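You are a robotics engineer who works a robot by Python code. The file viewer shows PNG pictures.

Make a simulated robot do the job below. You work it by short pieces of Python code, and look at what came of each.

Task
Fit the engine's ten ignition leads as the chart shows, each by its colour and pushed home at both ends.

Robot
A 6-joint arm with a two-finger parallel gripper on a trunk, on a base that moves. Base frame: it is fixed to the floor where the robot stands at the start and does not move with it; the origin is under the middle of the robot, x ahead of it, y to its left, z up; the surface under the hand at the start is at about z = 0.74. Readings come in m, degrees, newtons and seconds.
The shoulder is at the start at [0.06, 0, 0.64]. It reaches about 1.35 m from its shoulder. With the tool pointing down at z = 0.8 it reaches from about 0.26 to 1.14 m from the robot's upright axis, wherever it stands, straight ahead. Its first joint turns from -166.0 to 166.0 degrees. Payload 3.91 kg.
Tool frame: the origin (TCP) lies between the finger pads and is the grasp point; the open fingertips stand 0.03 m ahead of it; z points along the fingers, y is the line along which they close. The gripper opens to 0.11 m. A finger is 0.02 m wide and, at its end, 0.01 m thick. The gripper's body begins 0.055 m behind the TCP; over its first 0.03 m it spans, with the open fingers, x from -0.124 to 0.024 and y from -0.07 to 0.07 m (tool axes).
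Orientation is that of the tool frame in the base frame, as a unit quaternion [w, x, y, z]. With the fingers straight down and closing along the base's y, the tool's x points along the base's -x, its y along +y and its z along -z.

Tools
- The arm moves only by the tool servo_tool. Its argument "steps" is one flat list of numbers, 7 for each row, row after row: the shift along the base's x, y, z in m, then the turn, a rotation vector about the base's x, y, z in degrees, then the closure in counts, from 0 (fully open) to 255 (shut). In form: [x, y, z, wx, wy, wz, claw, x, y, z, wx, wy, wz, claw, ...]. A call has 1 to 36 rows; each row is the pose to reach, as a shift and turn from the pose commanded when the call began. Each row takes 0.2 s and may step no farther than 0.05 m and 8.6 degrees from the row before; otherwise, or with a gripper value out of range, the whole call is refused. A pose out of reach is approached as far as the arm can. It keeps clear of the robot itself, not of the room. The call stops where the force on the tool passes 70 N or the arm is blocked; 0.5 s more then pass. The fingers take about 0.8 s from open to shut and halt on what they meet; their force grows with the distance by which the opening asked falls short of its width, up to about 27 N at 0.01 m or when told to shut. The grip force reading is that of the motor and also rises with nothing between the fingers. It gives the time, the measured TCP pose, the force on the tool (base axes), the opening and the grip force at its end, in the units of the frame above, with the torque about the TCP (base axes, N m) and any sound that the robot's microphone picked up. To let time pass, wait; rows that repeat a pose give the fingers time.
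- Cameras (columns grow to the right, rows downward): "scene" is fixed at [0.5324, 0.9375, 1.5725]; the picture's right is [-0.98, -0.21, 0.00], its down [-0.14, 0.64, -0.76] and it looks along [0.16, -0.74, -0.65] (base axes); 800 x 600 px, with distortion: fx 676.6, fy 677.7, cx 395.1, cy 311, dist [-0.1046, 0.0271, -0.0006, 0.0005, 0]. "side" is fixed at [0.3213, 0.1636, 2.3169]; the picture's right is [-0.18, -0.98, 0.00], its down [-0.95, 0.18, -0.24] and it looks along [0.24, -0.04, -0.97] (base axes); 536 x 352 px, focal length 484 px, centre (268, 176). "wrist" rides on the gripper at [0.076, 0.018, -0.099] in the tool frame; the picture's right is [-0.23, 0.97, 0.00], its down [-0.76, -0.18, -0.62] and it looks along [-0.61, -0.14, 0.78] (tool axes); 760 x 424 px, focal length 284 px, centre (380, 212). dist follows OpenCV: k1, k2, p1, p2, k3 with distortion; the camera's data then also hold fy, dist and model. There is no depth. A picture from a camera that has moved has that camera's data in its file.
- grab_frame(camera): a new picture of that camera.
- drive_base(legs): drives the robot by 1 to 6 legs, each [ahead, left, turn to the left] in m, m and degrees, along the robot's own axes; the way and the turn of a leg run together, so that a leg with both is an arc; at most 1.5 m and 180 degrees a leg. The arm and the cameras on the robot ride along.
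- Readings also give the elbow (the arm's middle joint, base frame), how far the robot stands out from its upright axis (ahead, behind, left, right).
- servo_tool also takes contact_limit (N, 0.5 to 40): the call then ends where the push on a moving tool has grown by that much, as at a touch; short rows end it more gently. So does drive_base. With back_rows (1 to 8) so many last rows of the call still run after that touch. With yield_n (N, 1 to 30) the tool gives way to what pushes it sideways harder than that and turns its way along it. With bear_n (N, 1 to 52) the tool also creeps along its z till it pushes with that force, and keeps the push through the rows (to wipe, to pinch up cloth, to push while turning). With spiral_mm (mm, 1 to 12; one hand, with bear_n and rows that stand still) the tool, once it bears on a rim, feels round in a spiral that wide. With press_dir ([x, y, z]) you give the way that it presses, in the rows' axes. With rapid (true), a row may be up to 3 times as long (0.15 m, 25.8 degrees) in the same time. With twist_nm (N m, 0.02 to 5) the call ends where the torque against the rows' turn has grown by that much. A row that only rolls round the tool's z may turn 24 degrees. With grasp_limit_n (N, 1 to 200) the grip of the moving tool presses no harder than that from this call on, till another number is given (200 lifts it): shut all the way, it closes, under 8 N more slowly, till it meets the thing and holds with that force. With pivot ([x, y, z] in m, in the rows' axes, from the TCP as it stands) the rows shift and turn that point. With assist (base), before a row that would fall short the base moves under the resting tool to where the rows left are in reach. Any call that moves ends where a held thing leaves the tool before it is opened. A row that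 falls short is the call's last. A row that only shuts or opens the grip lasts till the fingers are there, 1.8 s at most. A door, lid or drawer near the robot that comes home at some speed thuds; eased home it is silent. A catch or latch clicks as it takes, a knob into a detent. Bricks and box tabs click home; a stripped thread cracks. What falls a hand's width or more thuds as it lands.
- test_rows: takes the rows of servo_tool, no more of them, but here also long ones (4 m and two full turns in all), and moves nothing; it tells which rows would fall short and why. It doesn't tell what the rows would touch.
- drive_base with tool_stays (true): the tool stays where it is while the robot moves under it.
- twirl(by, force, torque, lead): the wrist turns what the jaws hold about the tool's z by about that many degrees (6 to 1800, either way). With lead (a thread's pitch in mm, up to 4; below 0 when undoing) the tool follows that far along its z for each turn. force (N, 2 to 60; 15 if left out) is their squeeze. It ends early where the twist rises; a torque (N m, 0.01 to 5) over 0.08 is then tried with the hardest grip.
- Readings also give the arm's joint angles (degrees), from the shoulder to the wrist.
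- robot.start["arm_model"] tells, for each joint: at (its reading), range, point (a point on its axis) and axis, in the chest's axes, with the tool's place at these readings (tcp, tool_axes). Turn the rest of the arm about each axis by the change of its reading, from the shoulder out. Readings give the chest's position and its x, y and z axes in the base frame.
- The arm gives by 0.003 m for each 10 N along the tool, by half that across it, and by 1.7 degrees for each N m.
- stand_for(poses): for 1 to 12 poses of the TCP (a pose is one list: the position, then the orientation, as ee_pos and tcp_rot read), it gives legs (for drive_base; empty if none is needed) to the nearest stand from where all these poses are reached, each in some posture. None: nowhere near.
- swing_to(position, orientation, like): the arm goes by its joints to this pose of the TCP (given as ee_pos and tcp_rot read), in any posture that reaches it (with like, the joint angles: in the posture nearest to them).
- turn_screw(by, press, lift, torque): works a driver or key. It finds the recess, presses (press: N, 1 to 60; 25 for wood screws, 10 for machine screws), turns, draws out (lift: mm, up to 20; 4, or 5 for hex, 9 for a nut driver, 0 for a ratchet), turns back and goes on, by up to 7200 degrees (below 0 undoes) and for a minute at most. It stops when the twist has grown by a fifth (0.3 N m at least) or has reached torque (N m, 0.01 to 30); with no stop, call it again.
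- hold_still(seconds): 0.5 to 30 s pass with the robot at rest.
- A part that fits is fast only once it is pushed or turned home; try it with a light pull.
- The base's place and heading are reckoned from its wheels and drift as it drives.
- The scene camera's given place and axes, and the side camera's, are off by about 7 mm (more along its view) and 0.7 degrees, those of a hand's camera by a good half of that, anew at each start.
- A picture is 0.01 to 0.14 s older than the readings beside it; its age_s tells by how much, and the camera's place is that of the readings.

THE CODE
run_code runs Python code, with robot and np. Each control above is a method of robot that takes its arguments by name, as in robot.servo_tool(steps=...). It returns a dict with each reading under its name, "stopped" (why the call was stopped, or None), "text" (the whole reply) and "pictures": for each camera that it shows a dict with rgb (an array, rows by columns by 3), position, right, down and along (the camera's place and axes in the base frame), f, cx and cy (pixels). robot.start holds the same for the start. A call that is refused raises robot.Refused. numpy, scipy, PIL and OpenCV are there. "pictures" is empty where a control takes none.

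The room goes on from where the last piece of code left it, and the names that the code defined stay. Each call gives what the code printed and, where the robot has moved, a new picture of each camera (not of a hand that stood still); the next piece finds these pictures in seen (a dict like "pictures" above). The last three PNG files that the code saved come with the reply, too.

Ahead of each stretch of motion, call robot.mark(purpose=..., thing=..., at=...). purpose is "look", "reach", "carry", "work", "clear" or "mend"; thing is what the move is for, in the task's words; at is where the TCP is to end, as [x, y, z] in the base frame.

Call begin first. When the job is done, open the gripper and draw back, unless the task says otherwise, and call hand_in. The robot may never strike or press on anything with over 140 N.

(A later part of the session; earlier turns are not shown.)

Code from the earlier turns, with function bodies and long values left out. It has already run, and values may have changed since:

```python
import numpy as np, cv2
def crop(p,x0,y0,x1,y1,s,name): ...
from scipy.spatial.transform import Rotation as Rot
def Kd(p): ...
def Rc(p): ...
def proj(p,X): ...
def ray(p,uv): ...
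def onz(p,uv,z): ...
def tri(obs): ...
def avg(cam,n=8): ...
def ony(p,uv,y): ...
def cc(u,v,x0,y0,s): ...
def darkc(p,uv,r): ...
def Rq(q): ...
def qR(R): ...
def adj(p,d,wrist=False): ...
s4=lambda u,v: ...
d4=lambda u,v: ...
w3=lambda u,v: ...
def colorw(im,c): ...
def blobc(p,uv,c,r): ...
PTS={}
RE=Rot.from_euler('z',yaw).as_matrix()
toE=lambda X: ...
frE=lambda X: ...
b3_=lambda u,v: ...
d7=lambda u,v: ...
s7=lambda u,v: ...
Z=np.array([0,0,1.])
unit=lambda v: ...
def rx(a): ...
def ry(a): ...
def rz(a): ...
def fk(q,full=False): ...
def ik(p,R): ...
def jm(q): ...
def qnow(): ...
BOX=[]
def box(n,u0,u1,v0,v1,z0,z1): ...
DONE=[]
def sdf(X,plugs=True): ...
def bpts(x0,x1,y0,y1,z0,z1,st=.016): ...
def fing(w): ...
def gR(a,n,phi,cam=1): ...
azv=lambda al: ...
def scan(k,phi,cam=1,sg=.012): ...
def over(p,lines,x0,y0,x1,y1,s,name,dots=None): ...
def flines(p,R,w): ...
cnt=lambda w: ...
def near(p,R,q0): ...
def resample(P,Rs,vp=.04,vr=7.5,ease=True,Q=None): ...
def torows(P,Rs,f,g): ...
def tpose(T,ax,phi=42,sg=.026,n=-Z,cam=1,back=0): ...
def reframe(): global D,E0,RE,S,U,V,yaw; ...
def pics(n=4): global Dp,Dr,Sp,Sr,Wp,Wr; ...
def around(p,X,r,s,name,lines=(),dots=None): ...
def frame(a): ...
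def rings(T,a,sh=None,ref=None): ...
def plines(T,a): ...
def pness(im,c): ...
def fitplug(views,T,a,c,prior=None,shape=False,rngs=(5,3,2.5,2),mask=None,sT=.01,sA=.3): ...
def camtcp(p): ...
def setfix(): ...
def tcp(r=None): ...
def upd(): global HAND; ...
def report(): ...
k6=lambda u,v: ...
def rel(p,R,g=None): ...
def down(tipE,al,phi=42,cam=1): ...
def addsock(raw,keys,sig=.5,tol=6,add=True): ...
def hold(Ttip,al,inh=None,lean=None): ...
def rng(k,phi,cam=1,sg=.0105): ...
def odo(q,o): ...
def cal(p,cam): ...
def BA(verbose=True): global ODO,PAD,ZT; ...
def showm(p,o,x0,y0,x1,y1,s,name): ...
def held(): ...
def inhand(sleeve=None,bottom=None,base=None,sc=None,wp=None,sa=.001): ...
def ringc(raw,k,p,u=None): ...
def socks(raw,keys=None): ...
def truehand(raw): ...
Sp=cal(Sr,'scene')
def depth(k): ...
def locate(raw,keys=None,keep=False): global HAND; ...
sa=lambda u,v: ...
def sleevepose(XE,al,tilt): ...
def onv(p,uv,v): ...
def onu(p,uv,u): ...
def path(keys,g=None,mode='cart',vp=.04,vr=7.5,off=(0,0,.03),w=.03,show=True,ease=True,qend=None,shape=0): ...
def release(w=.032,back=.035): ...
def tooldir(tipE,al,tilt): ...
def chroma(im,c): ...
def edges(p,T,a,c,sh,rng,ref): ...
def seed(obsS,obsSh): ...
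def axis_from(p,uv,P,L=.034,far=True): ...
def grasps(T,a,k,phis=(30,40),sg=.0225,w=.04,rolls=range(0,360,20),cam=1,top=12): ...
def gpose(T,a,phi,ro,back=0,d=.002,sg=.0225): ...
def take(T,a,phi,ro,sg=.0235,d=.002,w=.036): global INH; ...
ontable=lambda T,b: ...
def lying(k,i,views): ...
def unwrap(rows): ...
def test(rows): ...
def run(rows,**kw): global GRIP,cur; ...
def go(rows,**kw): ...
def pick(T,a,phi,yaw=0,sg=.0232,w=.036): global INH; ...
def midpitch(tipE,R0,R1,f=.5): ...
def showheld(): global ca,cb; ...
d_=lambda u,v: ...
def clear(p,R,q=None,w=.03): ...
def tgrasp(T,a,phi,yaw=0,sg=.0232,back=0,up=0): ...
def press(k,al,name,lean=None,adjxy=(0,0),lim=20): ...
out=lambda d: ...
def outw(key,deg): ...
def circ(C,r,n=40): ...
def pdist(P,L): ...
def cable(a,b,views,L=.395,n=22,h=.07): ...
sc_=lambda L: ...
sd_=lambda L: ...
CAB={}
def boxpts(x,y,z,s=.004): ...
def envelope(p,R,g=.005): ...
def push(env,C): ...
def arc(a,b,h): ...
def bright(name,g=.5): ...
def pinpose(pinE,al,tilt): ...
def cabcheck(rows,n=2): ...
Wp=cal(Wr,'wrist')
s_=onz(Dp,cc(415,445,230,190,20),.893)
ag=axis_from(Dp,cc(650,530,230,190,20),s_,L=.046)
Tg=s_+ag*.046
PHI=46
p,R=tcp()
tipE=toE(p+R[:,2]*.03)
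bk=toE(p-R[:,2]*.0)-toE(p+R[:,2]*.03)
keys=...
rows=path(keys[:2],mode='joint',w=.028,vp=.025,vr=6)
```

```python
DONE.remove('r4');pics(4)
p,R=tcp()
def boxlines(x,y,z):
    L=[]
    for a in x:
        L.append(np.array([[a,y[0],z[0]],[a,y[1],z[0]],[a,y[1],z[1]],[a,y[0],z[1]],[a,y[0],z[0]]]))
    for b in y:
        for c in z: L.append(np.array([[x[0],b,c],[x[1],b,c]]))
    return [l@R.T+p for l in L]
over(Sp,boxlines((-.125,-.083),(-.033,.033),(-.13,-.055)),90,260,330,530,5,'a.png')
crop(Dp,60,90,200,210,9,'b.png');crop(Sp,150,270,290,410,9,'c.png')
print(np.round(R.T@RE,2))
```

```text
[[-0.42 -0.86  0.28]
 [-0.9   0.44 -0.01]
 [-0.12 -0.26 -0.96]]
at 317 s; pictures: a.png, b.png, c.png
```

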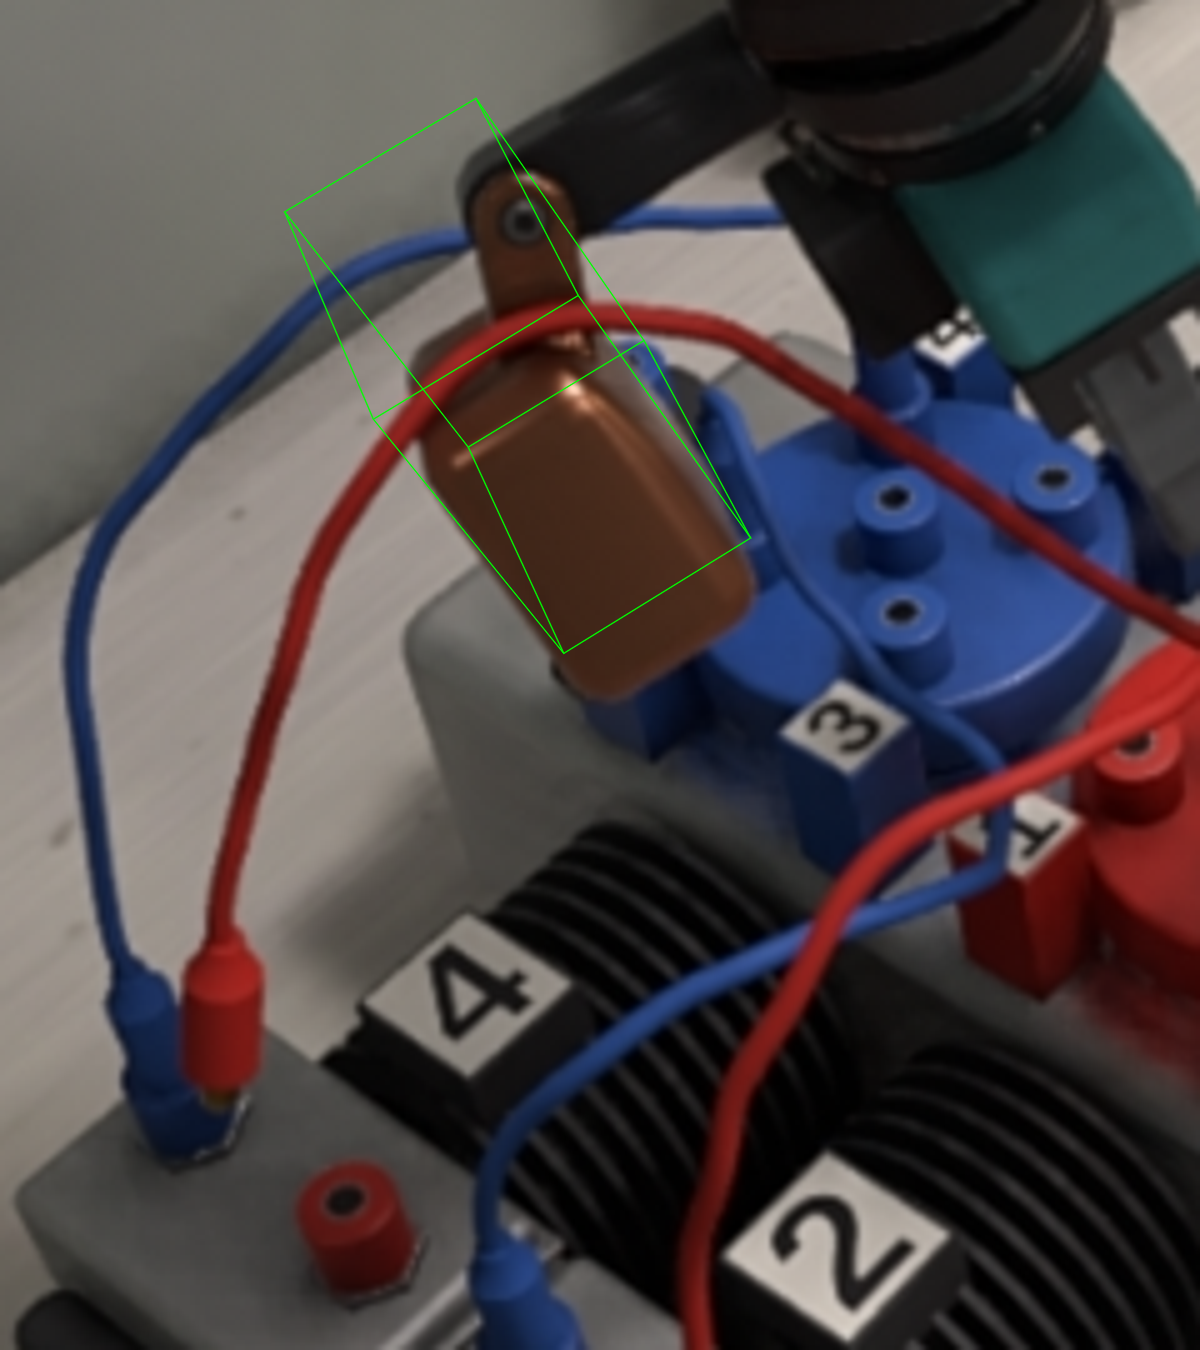

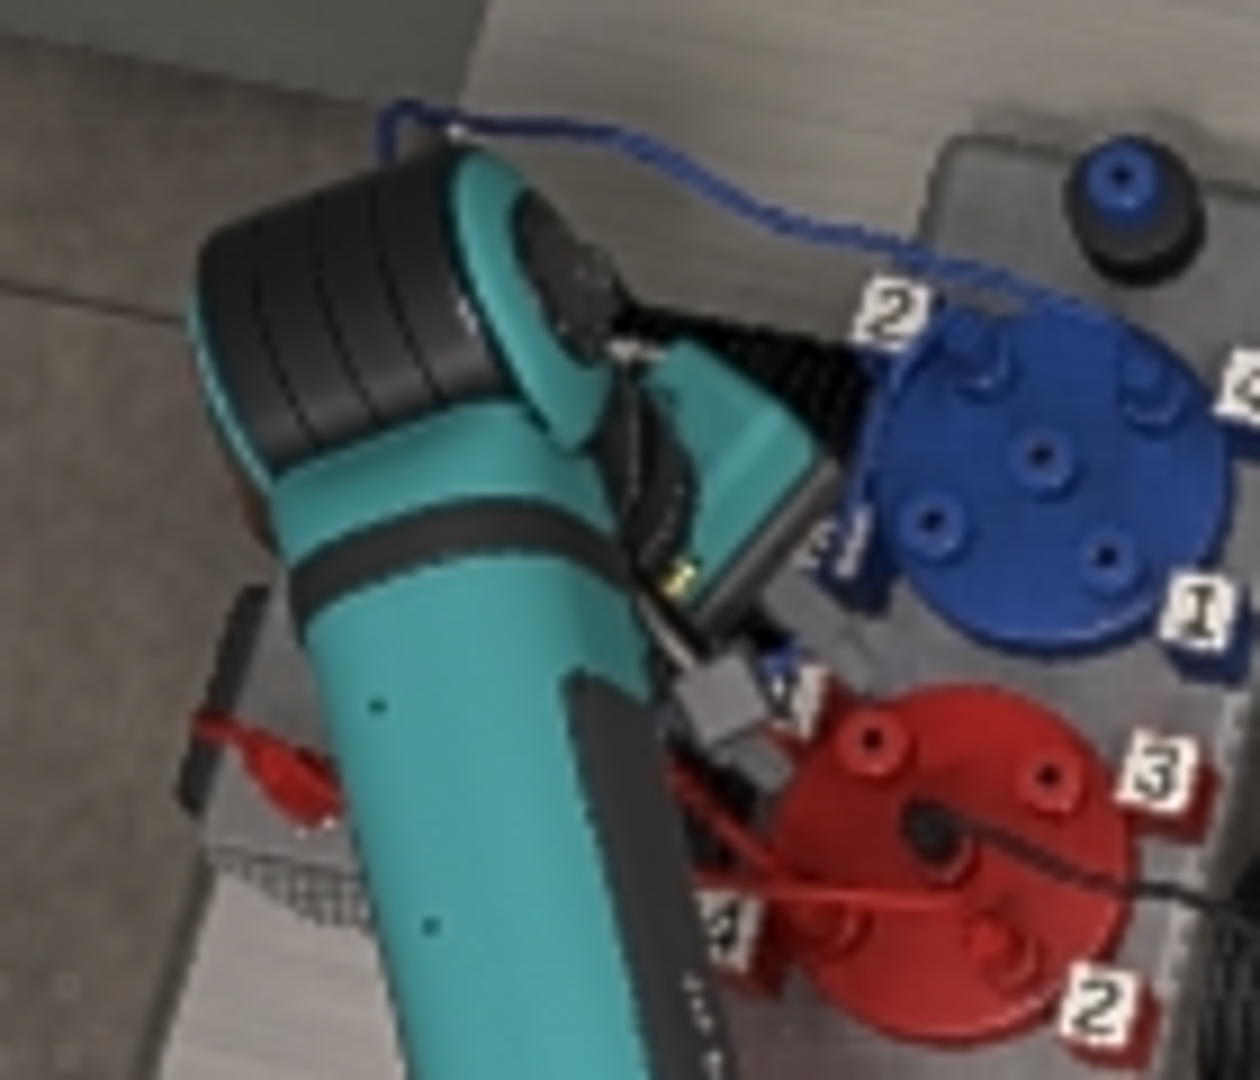

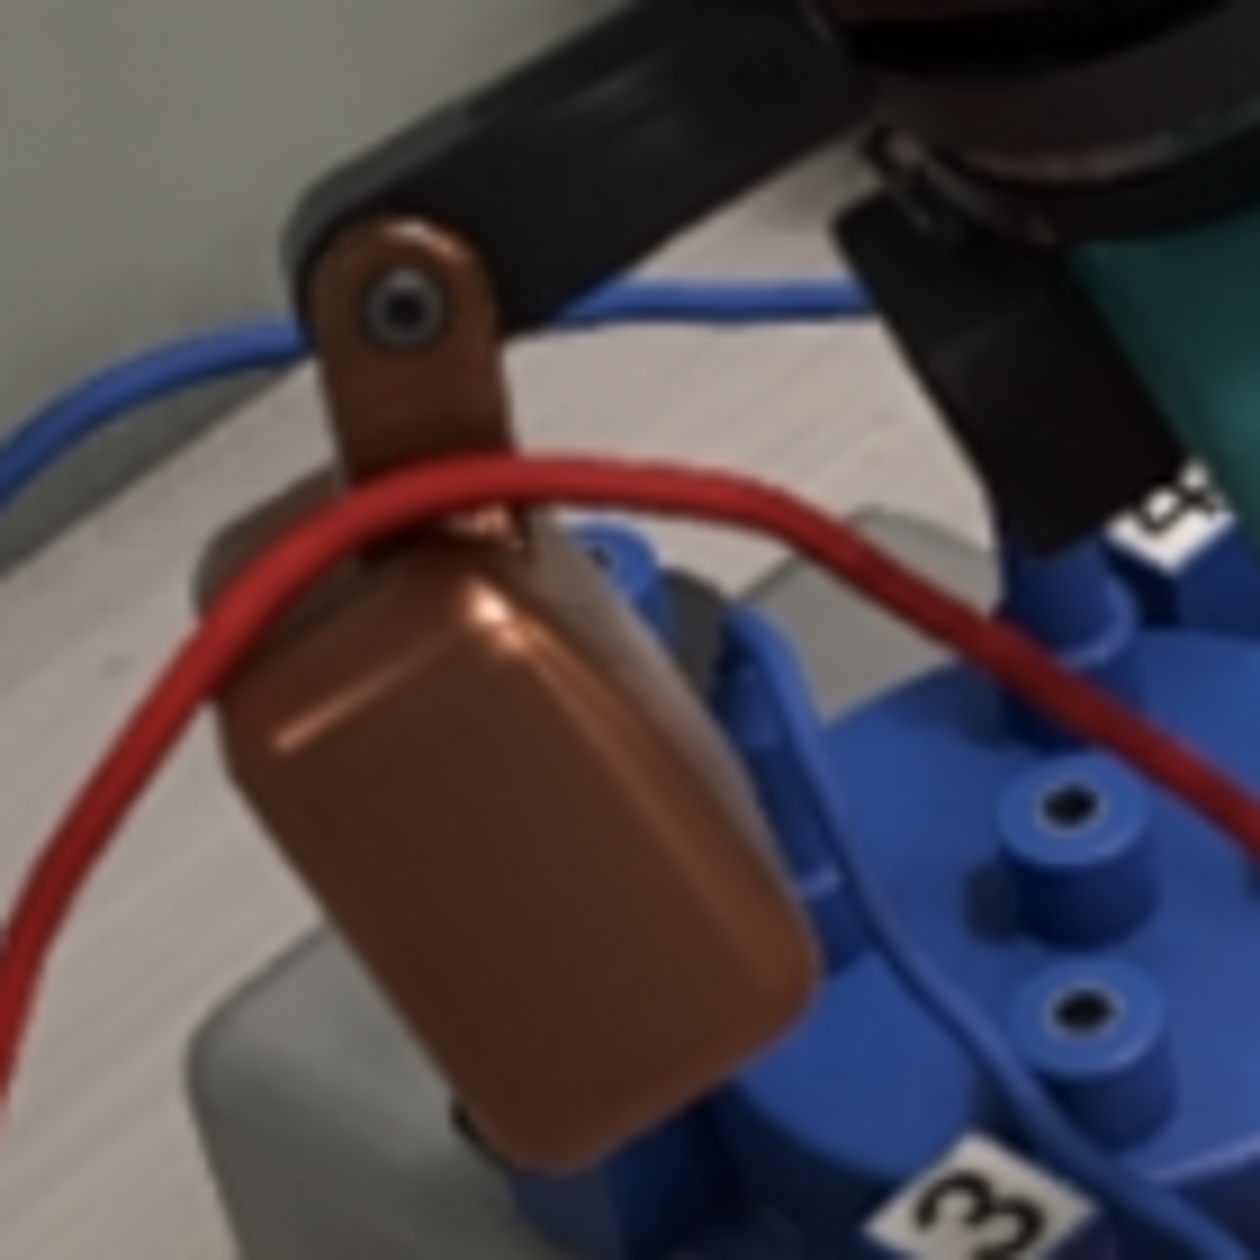

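```python
c5=lambda u,v:cc(u,v,90,260,5)
o,r=ray(Sp,c5(222,1010))
for d in (.58,.61,.64,.67,.70): 
    X=o+r*d;print(d,toE(X),'barrel px',5*Sp['f']*.0155/((X-o)@Sp['along']))
Tq,aq=fitplug([Sp],o+r*.64-Z*.025,-Z,'r',sT=.03,sA=.15)
ca_=around(Sp,Tq-aq*.025,30,12,'a.png',lines=plines(Tq,aq))
def onplane(p,uv,P,n): o,r=ray(p,uv);return o+r*((P-o)@n)/(r@n)
p,R=tcp()
for y in (.03,.037,.045):
    print(y,[np.round(R.T@(onplane(Sp,c5(*uv),p+R[:,1]*y,R[:,1])-p),3).tolist() for uv in [(600,705),(757,600),(580,385),(440,470)]])
for zt in (-.12,-.13,-.14):
    print(zt,[np.round(R.T@(onplane(Sp,c5(*uv),p+R[:,2]*zt,R[:,2])-p),3).tolist() for uv in [(420,410),(500,335),(590,313)]])
print('B',toE(p+R@np.array([-.104,0,-.125])))
```

```text
0.58 [-0.0732  0.2777  1.1309] barrel px 99.32980170200385
0.61 [-0.0547  0.27    1.1085] barrel px 94.44472948715119
0.64 [-0.0362  0.2622  1.0862] barrel px 90.01763279244098
0.67 [-0.0178  0.2545  1.0638] barrel px 85.98699251815259
0.7 [0.0007 0.2468 1.0415] barrel px 82.30183569594605
fit n [43] rms px 0.28 tip [0.0219 0.2461 0.994 ] axis [ 0.1263  0.2483 -0.9604] 
a.png crop 104 433 12
0.03 [[-0.126, 0.03, -0.034], [-0.089, 0.03, -0.036], [-0.092, 0.03, -0.109], [-0.122, 0.03, -0.109]]
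0.037 [[-0.125, 0.037, -0.041], [-0.089, 0.037, -0.043], [-0.092, 0.037, -0.115], [-0.121, 0.037, -0.115]]
0.045 [[-0.124, 0.045, -0.05], [-0.088, 0.045, -0.051], [-0.091, 0.045, -0.122], [-0.119, 0.045, -0.122]]
-0.12 [[-0.119, 0.026, -0.12], [-0.1, 0.019, -0.12], [-0.084, 0.027, -0.12]]
-0.13 [[-0.117, 0.038, -0.13], [-0.098, 0.031, -0.13], [-0.083, 0.039, -0.13]]
-0.14 [[-0.115, 0.049, -0.14], [-0.097, 0.043, -0.14], [-0.082, 0.051, -0.14]]
B [0.0066 0.1524 1.1594]
at 317 s; pictures: a.png
```

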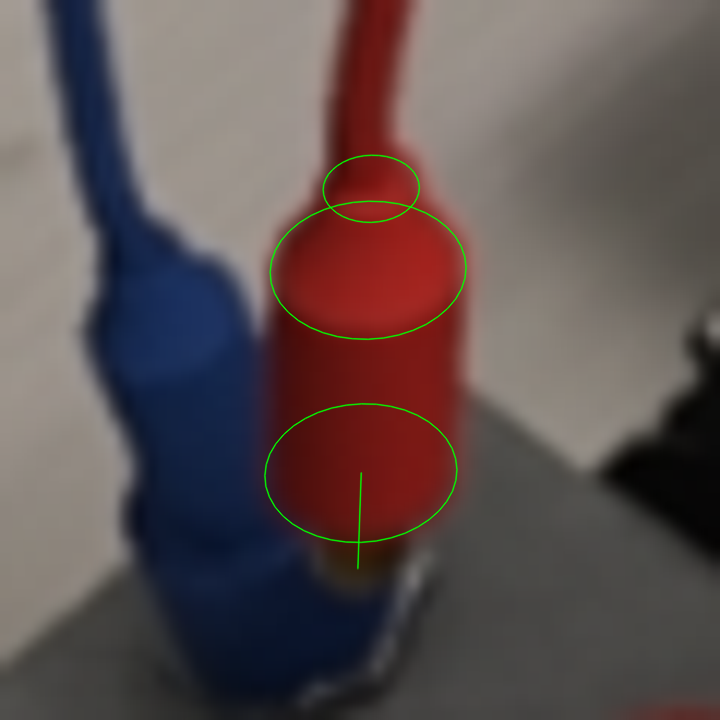

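```python
CT=np.array([-.104,.03,-.128]);p0,R0=tcp();r4E=toE(PTS['R4'])
def hookpose(az,r,z,al,tilt,roll):
    C=frE([r4E[0]+r*np.cos(np.radians(az)),r4E[1]+r*np.sin(np.radians(az)),z]);R=gR(-Z,azv(al),tilt)
    R=Rot.from_rotvec(azv(al)*np.radians(-roll)).as_matrix()@R;return C-R@CT,R
R4old=CAB.pop('R4')
for a in [(47,.215,1.162,244,18,0),(46,.24,1.15,244,22,20),(45,.255,1.14,244,26,38),(43,.265,1.14,244,26,50)]:
    p,R=hookpose(*a);e=envelope(p,R);print(a,'tip',toE(p+R[:,2]*.03),'y',np.round(R[:,1]@RE,2),np.round(ik(p,R)[0]),{k:round(push(e,C),3) for k,C in CAB.items()})
```

```text
(47, 0.215, 1.162, 244, 18, 0) tip [0.0114 0.0409 1.0439] y [-0.9   0.44 -0.  ] [ -5.   4.  86. -11. 104. -38.] {'R2': 0, 'B2': 0, 'B4': 0}
(46, 0.24, 1.15, 244, 22, 20) tip [-0.0067  0.0661  1.0387] y [-0.84  0.41  0.34] [ -4.   9.  83.   1. 117. -42.] {'R2': 0, 'B2': 0, 'B4': np.float64(0.012)}
(45, 0.255, 1.14, 244, 26, 38) tip [-0.0206  0.0793  1.0456] y [-0.71  0.35  0.62] [ -2.  13.  81.  11. 130. -45.] {'R2': 0, 'B2': 0, 'B4': np.float64(0.011)}
(43, 0.265, 1.14, 244, 26, 50) tip [-0.0241  0.0879  1.055 ] y [-0.58  0.28  0.77] [ -1.  15.  80.  20. 136. -45.] {'R2': 0, 'B2': 0, 'B4': np.float64(0.013)}
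at 317 s; pictures: none, as the robot has not moved
```

```python
for a in [(47,.215,1.162,244,20,0),(46,.24,1.155,244,25,-20),(45,.255,1.148,244,30,-38),(43,.265,1.145,244,30,-50)]:
    p,R=hookpose(*a);e=envelope(p,R);q=ik(p,R)[0];print(a,'tip',toE(p+R[:,2]*.03),'y',np.round(R[:,1]@RE,2),np.round(q),{k:round(push(e,C),3) for k,C in CAB.items()},clear(p,R,q))
```

```text
(47, 0.215, 1.162, 244, 20, 0) tip [0.0096 0.0372 1.0491] y [-0.9   0.44  0.  ] [ -6.   5.  86. -12. 106. -38.] {'R2': 0, 'B2': 0, 'B4': 0} (np.float64(0.1407), 'body/plugB2', np.float64(0.0837), 'plugB2')
(46, 0.24, 1.155, 244, 25, -20) tip [0.0545 0.0302 1.072 ] y [-0.84  0.41 -0.34] [ -9.   6.  84. -30. 101. -31.] {'R2': 0, 'B2': 0, 'B4': 0} (np.float64(0.1325), 'copper/plugb4', np.float64(0.0922), 'plugB2')
(45, 0.255, 1.148, 244, 30, -38) tip [0.0769 0.0247 1.0996] y [-0.71  0.35 -0.62] [-13.   6.  85. -46. 100. -22.] {'R2': 0, 'B2': 0, 'B4': 0} (np.float64(0.133), 'copper/plugb4', np.float64(0.1018), 'plugB2')
(43, 0.265, 1.145, 244, 30, -50) tip [0.098  0.0214 1.1135] y [-0.58  0.28 -0.77] [-14.   6.  87. -56.  96. -16.] {'R2': 0, 'B2': 0, 'B4': 0} (np.float64(0.1418), 'copper/plugb4', np.float64(0.1097), 'plugB2')
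at 317 s; pictures: none, as the robot has not moved
```

```python
k1=hookpose(47,.22,1.152,244,24,0)
robot.mark(purpose='mend',thing='red lead of tower 4, hooked on the hand and pulled off its plug',at=[float(x) for x in k1[0]])
rows=path([k1],vp=.012,vr=3,shape=3);go(rows);pics(2);crop(Sp,60,220,340,540,4,'a.png');crop(Dp,50,70,190,190,9,'b.png')
```

```text
rows 8 joint margin 6 min|J6| 102 end [ -6.   6.  85. -14. 109. -38.] hand 0.134 copper/plugb2 @5 fingers 0.060 plugR4 @1
every row is in reach
t 318.7 tip(E) [0.011  0.0337 1.0496] F [-0.8, 0.3, -0.1] T [-0.06, 0.0, 0.04] w 0.0284 gf 0.2 q [ -5.9   5.   85.4 -14.4 108.2 -38.3] stopped None []
   miss mm [ 0.8 -0.9 -0.3] deg [ 0.1 -0.4  0.4]
at 320 s; pictures: scene, wrist, side, a.png, b.png
```

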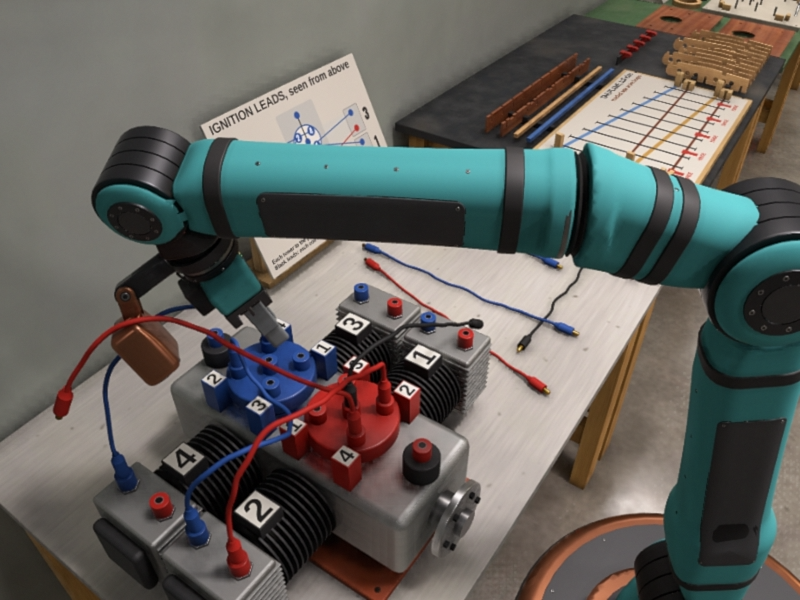

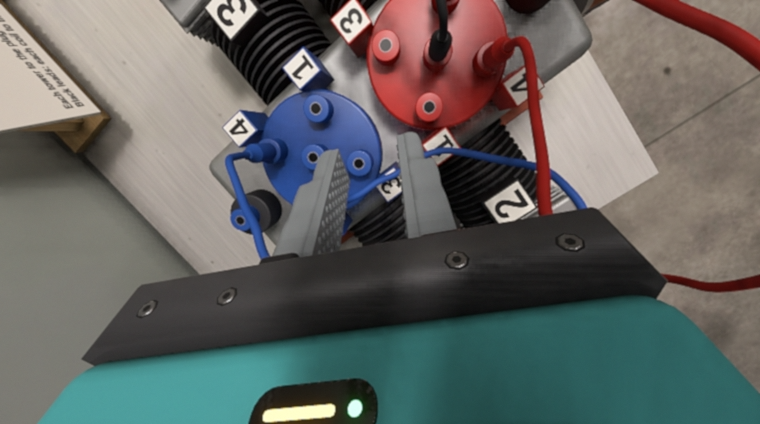

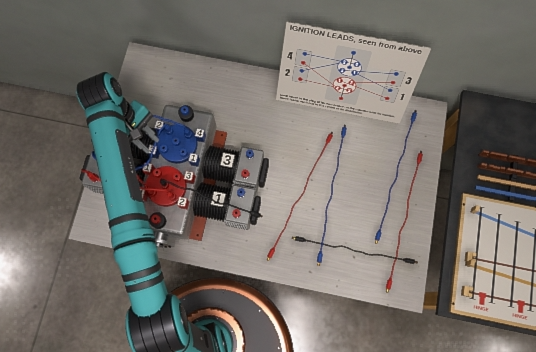

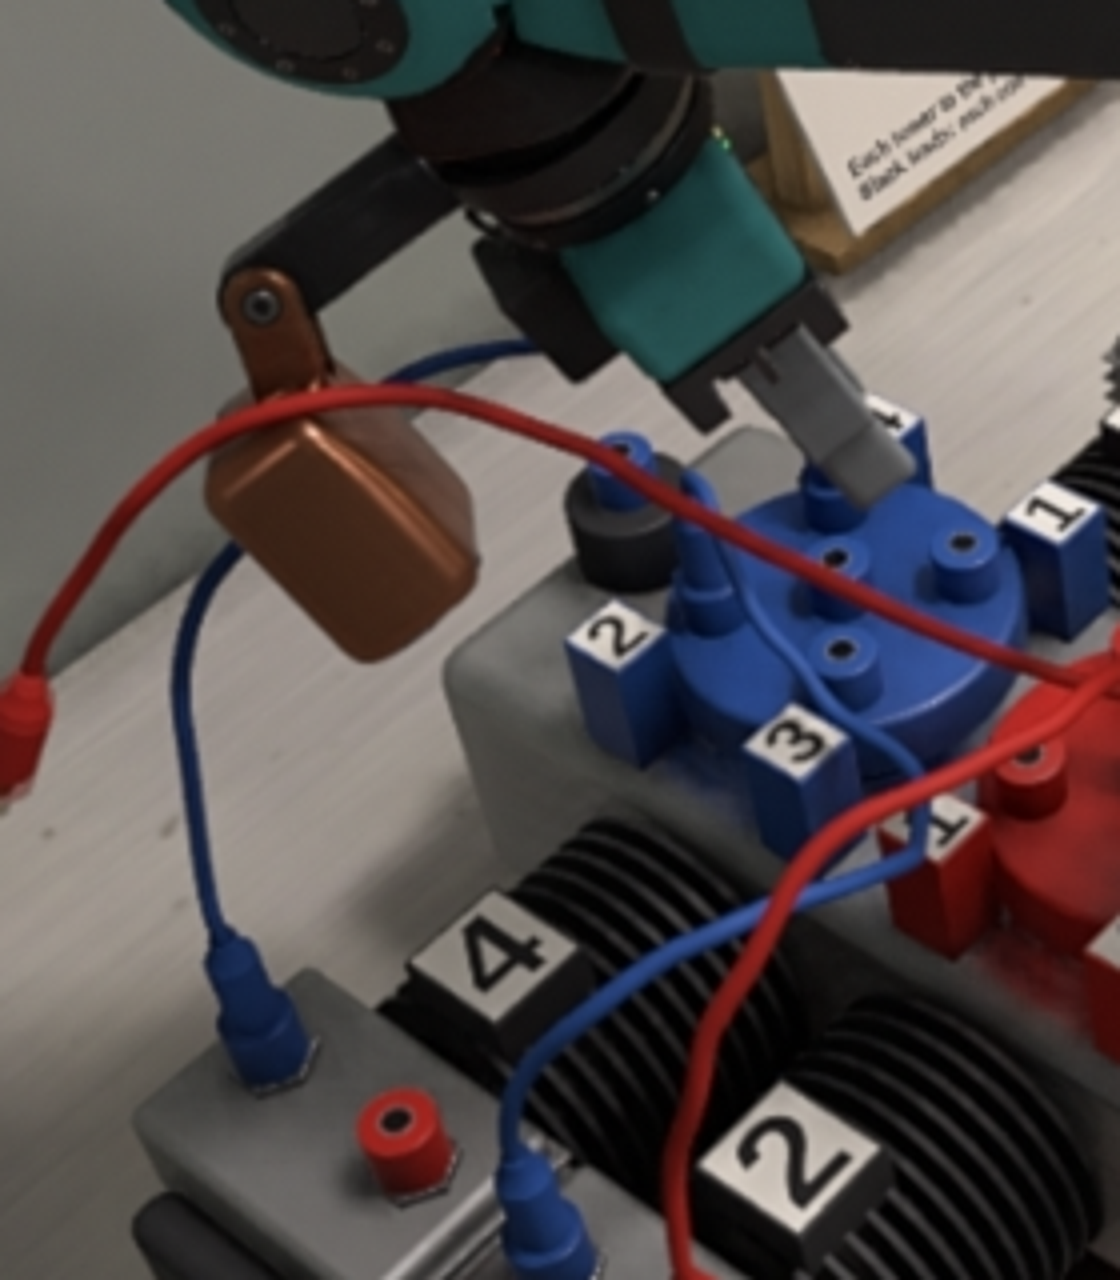

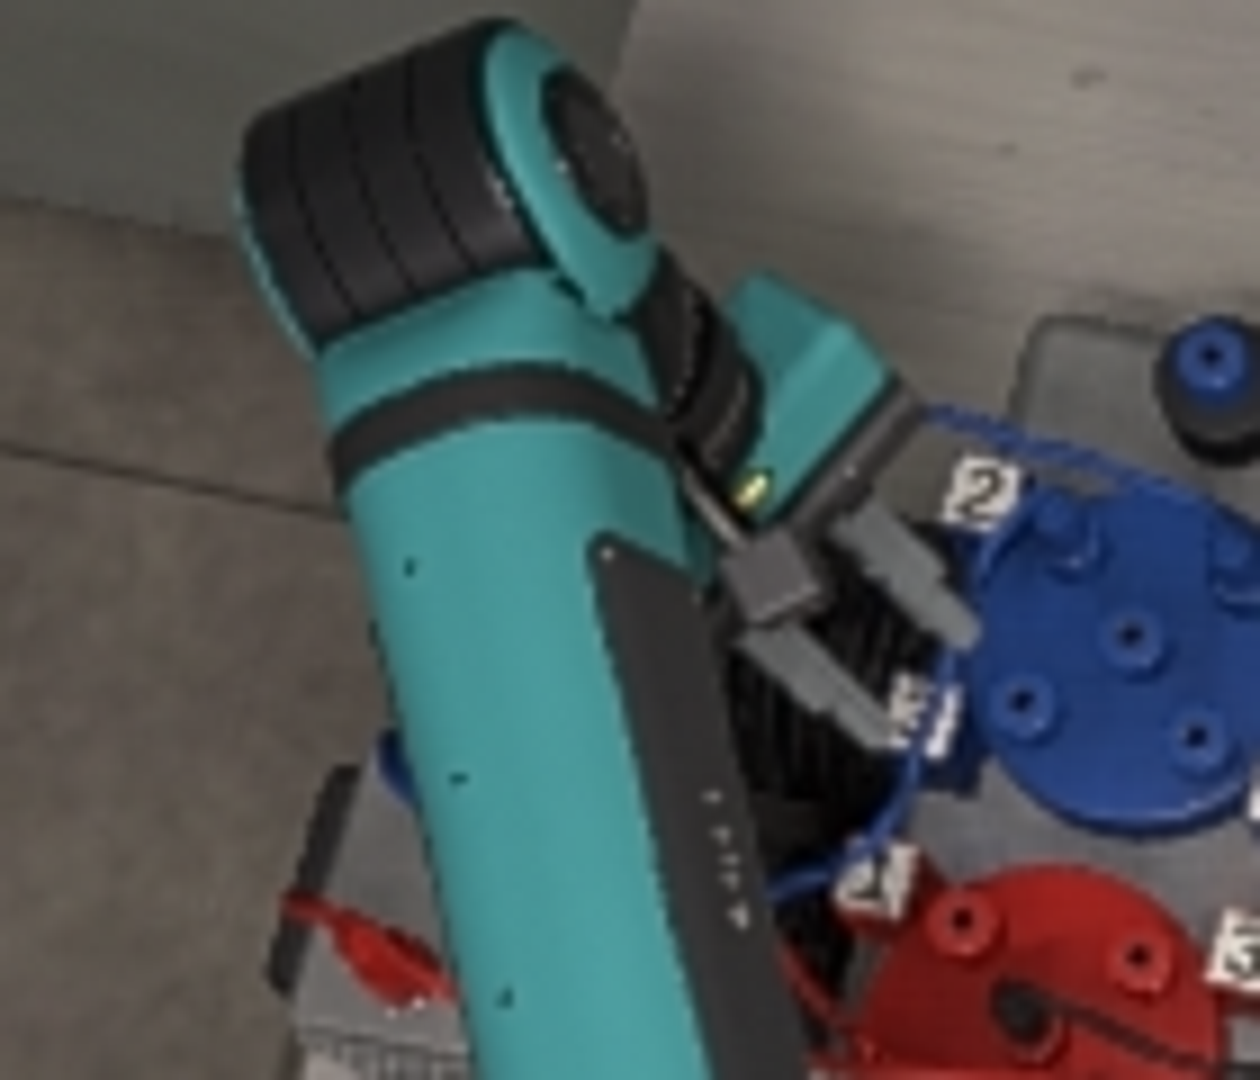

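```python
pics(3);o,r=ray(Sp,(63,403))
for d in (.66,.69,.72,.75): 
    X=toE(o+r*d);print(d,X,'az %.0f r %.3f'%(np.degrees(np.arctan2(X[1]-r4E[1],X[0]-r4E[0])),np.hypot(*(X-r4E)[:2])))
aq=unit(azv(50)*.6-Z);Tq,aq=fitplug([Sp],o+r*.72+aq*.025,aq,'r',sT=.03,sA=.2)
around(Sp,Tq-aq*.025,30,12,'a.png',lines=plines(Tq,aq))
p,R=tcp()
for zt in (-.125,-.13,-.135):
    print(zt,[np.round(R.T@(onplane(Sp,cc(*uv,60,220,4),p+R[:,2]*zt,R[:,2])-p),3).tolist() for uv in [(215,440),(300,405)]])
```

```text
0.66 [0.037  0.2711 1.1236] az 61 r 0.276
0.69 [0.0583 0.264  1.1036] az 56 r 0.281
0.72 [0.0795 0.2569 1.0836] az 52 r 0.288
0.75 [0.1007 0.2498 1.0637] az 48 r 0.296
fit n [43] rms px 0.20 tip [0.1277 0.2539 1.0224] axis [ 0.2791  0.3974 -0.8742] 
a.png crop 33 374 12
-0.125 [[-0.111, 0.032, -0.125], [-0.088, 0.041, -0.125]]
-0.13 [[-0.108, 0.039, -0.13], [-0.086, 0.048, -0.13]]
-0.135 [[-0.106, 0.046, -0.135], [-0.084, 0.055, -0.135]]
at 322 s; pictures: a.png
```

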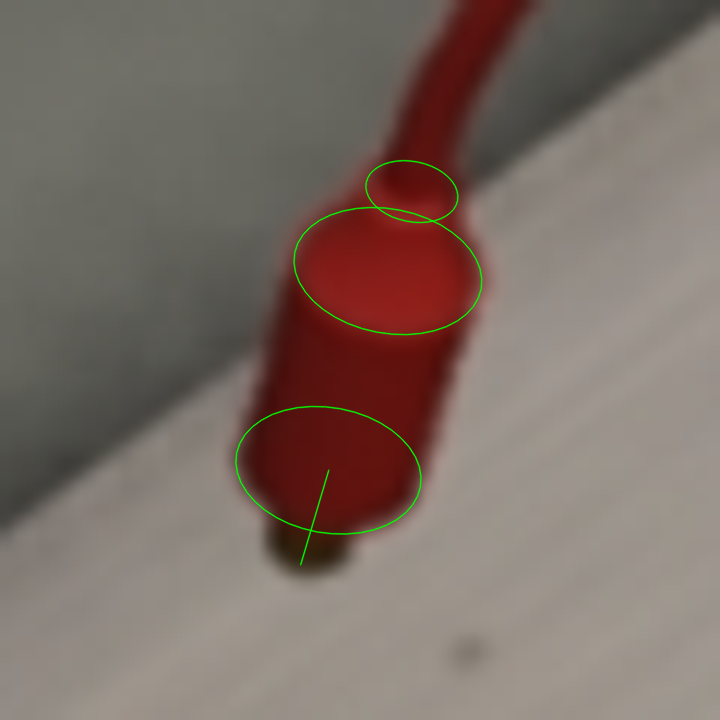

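```python
ks=[hookpose(46.5,.235,1.135,244,27,-16),hookpose(45,.25,1.122,244,30,-36)]
for p,R in ks: e=envelope(p,R);print({k:round(push(e,C),3) for k,C in CAB.items()})
rows=path(ks,vp=.012,vr=4.5,shape=2);go(rows);pics(2);crop(Sp,40,220,340,560,4,'a.png');crop(Dp,50,70,190,190,9,'b.png')
```

```text
{'R2': 0, 'B2': 0, 'B4': np.float64(0.006)}
{'R2': 0, 'B2': 0, 'B4': np.float64(0.011)}
rows 10 joint margin 7 min|J6| 98 end [-12.   6.  88. -44.  98. -21.] hand 0.108 copper/plugb4 @8 fingers 0.076 plugB2 @9
every row is in reach
t 324.3 tip(E) [0.0713 0.0215 1.071 ] F [-0.9, -0.4, -0.6] T [0.01, -0.02, 0.0] w 0.0284 gf 0.0 q [-12.1   5.2  88.2 -43.8  98.1 -21.2] stopped None []
   miss mm [-0.5 -0.2  0.1] deg [ 0.3  0.1 -0.2]
at 324 s; pictures: scene, wrist, side, a.png, b.png
```

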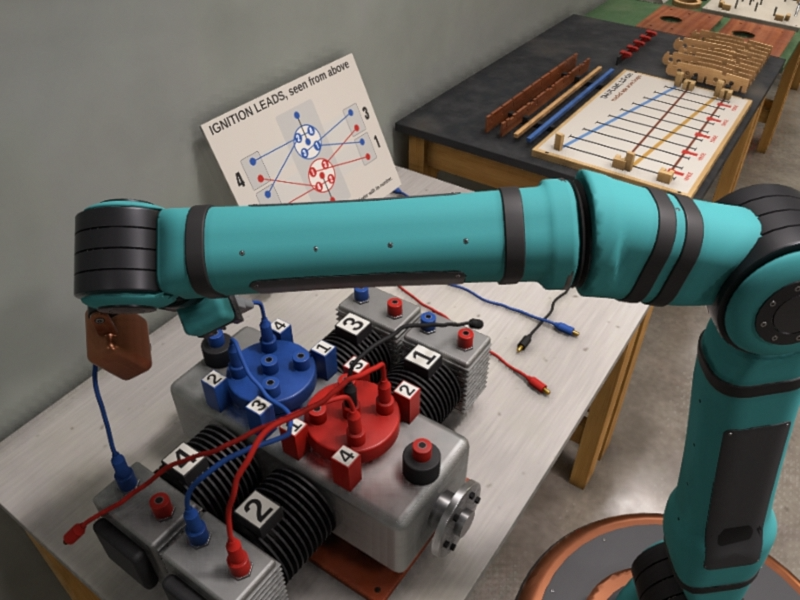

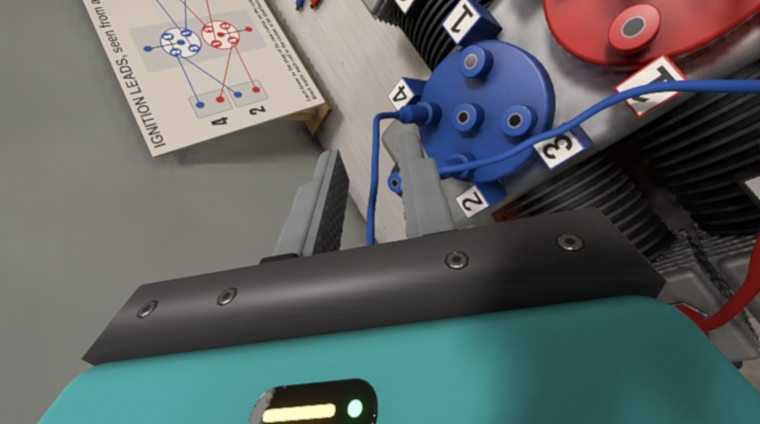

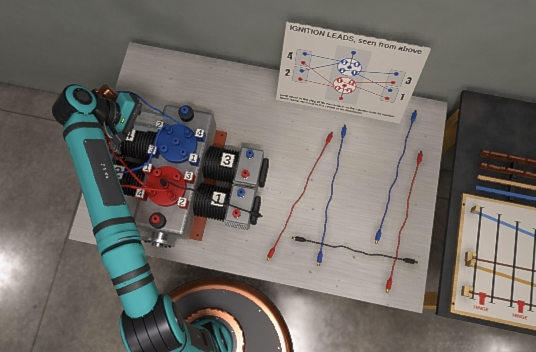

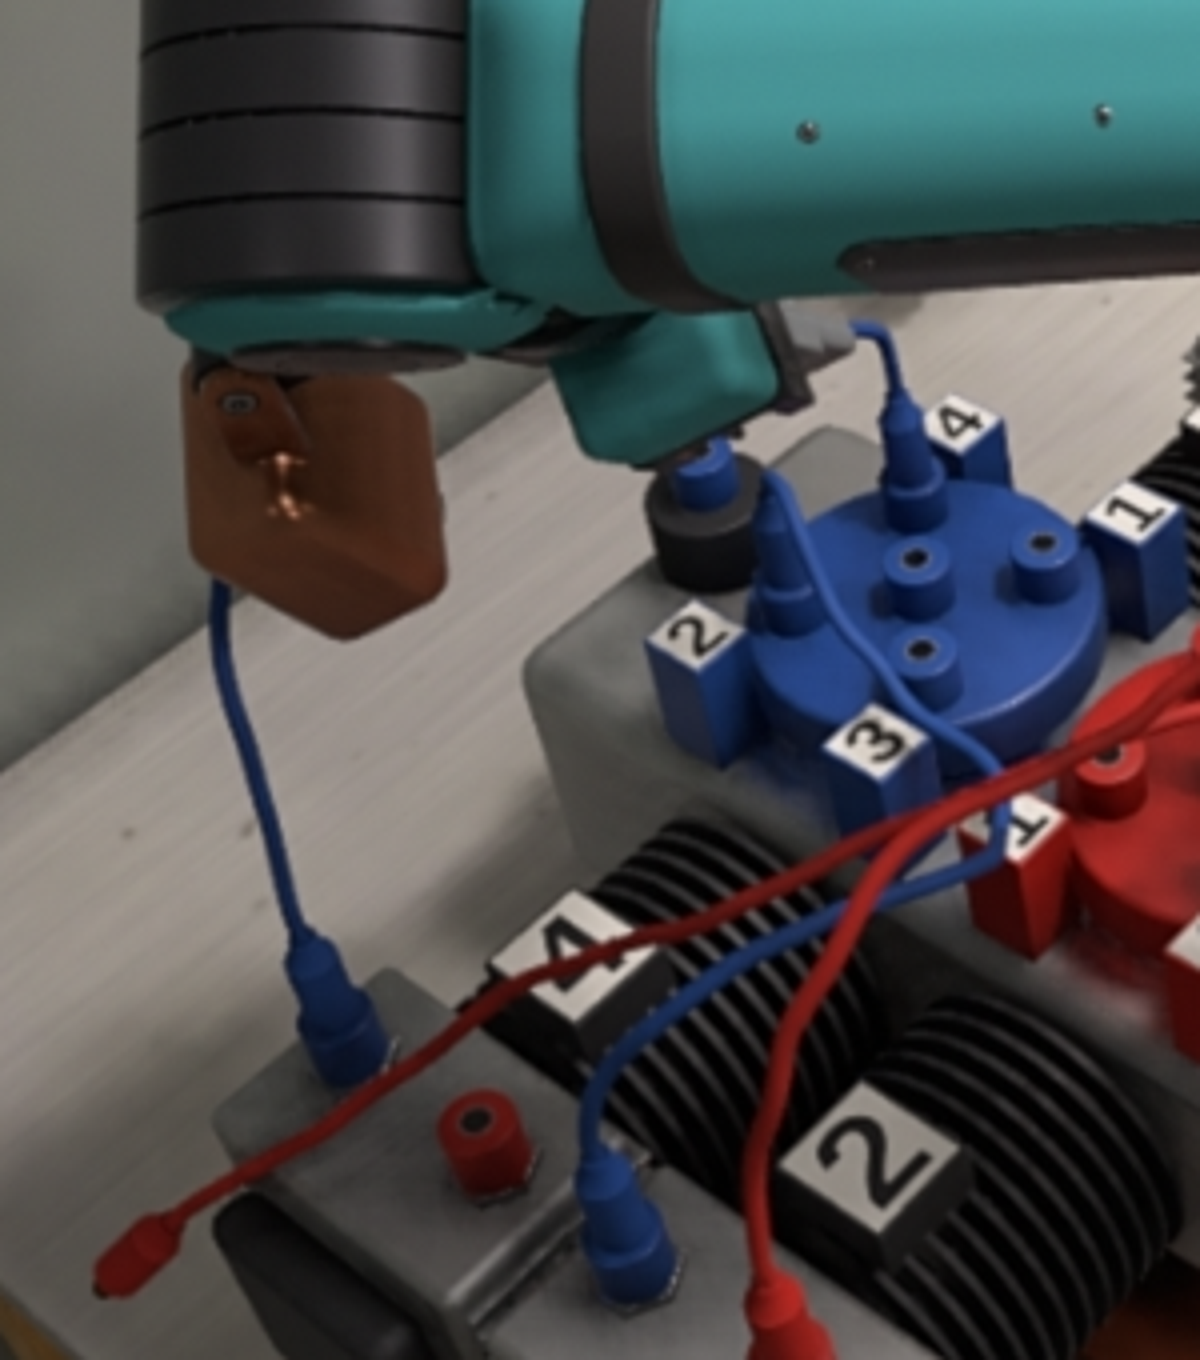

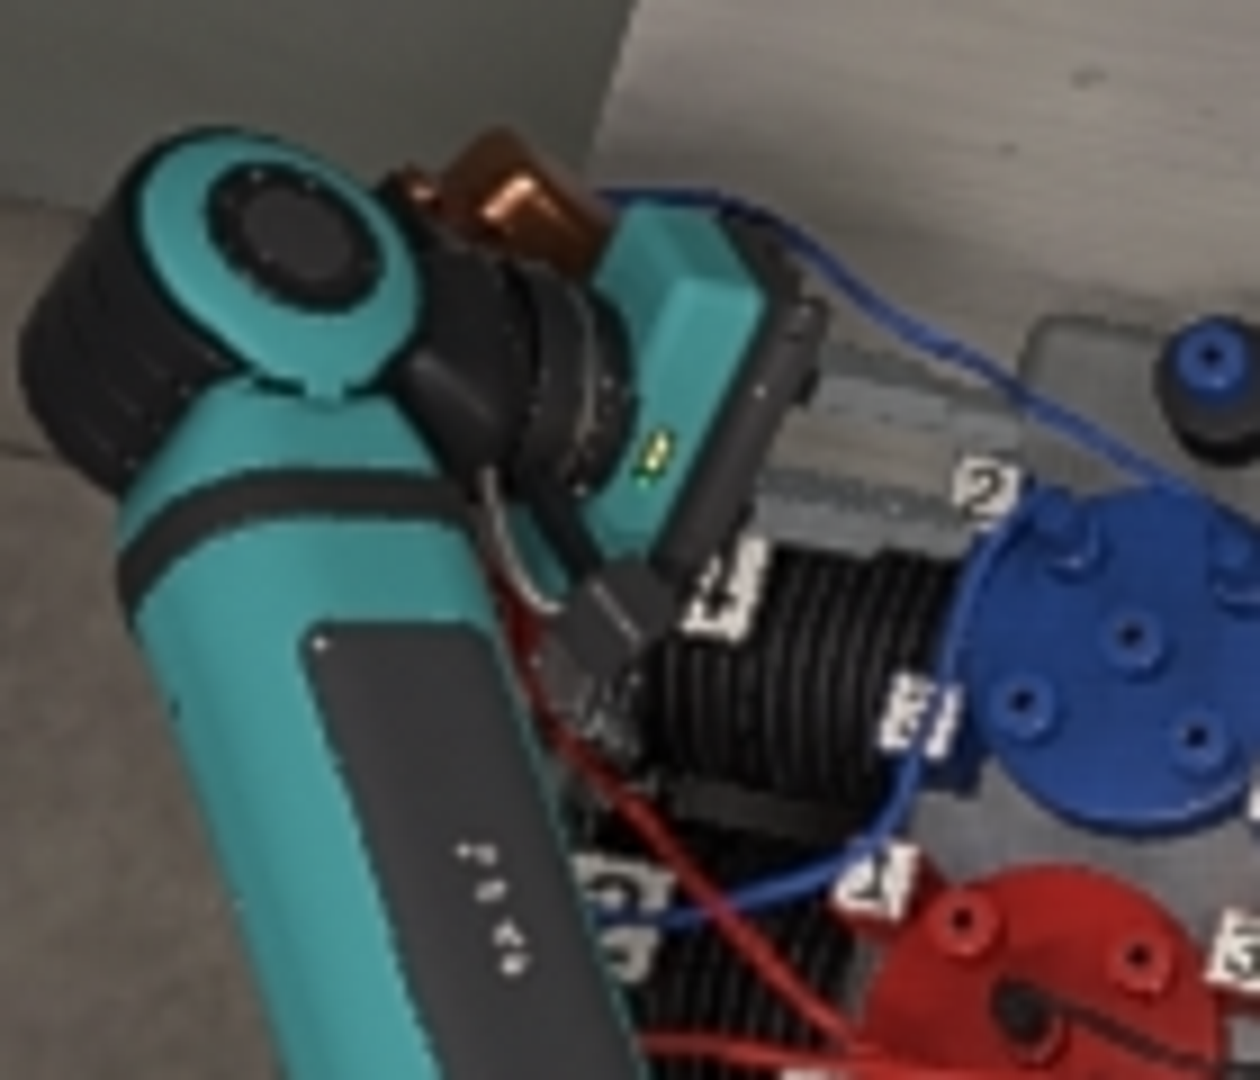

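```python
pics(4);S1,D1=Sp,Dp
cs=around(Sp,Tg-ag*.025,22,18,'a.png',lines=plines(Tg,ag));cd=around(Dp,Tg-ag*.025,16,24,'b.png',lines=plines(Tg,ag))
```

```text
a.png crop 453 303 18
b.png crop 240 198 24
at 324 s; pictures: a.png, b.png
```

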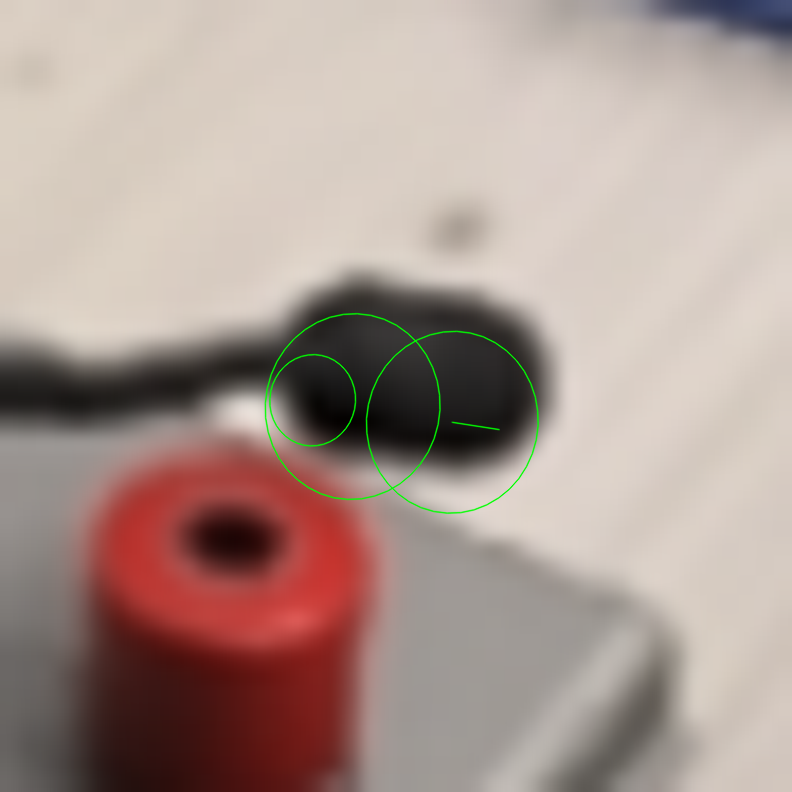

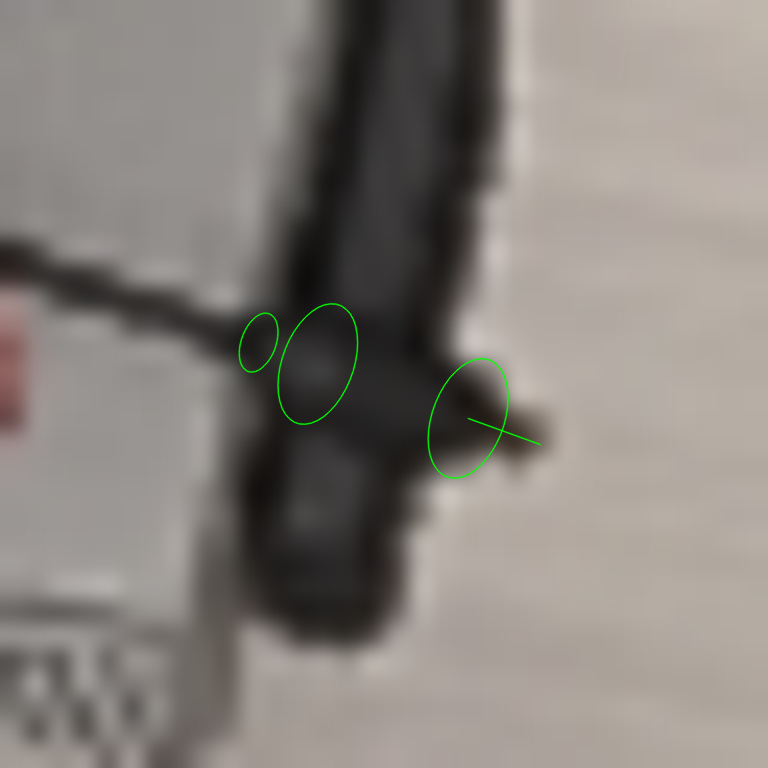

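```python
Tg=Tg+Z*.004;PHI=45
keys=[tooldir([.045,-.01,1.125],236,14),tooldir([-.03,-.16,1.115],172,0),tooldir([-.082,-.272,1.015],110,-4),gpose(Tg,ag,PHI,-Z,.042)]
rows=path(keys,g=lambda f:cnt(.028+.01*np.clip(f*3-.6,0,1)),mode='joint',w=.038);cabcheck(rows,3)
robot.mark(purpose='reach',thing='free plug of the black lead of the red distributor',at=[float(x) for x in gpose(Tg,ag,PHI,-Z)[0]])
go(rows);pics(4);ca=around(Wp,Tg-ag*.025,45,9,'a.png',lines=plines(Tg,ag));bright('a.png',.5)
```

```text
rows 27 joint margin 5 min|J6| 78 end [ 30. -15. 117.  -6.  78.  84.] hand 0.091 body/r1 @27 fingers 0.032 r1 @27
1 [0.083 0.018 1.055] B4:5
4 [0.067 0.013 1.085] 
7 [ 0.037 -0.025  1.102] 
10 [ 0.016 -0.08   1.1  ] 
13 [-0.003 -0.131  1.098] 
16 [-0.024 -0.183  1.091] 
19 [-0.046 -0.238  1.064] 
22 [-0.068 -0.28   1.02 ] 
25 [-0.086 -0.291  0.945] 
27 [-0.09  -0.291  0.904] 
every row is in reach
t 330.3 tip(E) [-0.0903 -0.2737  0.922 ] F [-1.1, 0.5, -0.7] T [0.01, 0.04, 0.01] w 0.0373 gf 0.1 q [ 30.3 -15.1 116.9  -6.1  77.6  84.4] stopped None []
   miss mm [-0.1  0.6 -0.4] deg [-0.1  0.  -0.2]
a.png crop 329 85 9
at 330 s; pictures: scene, wrist, side, a.png
```

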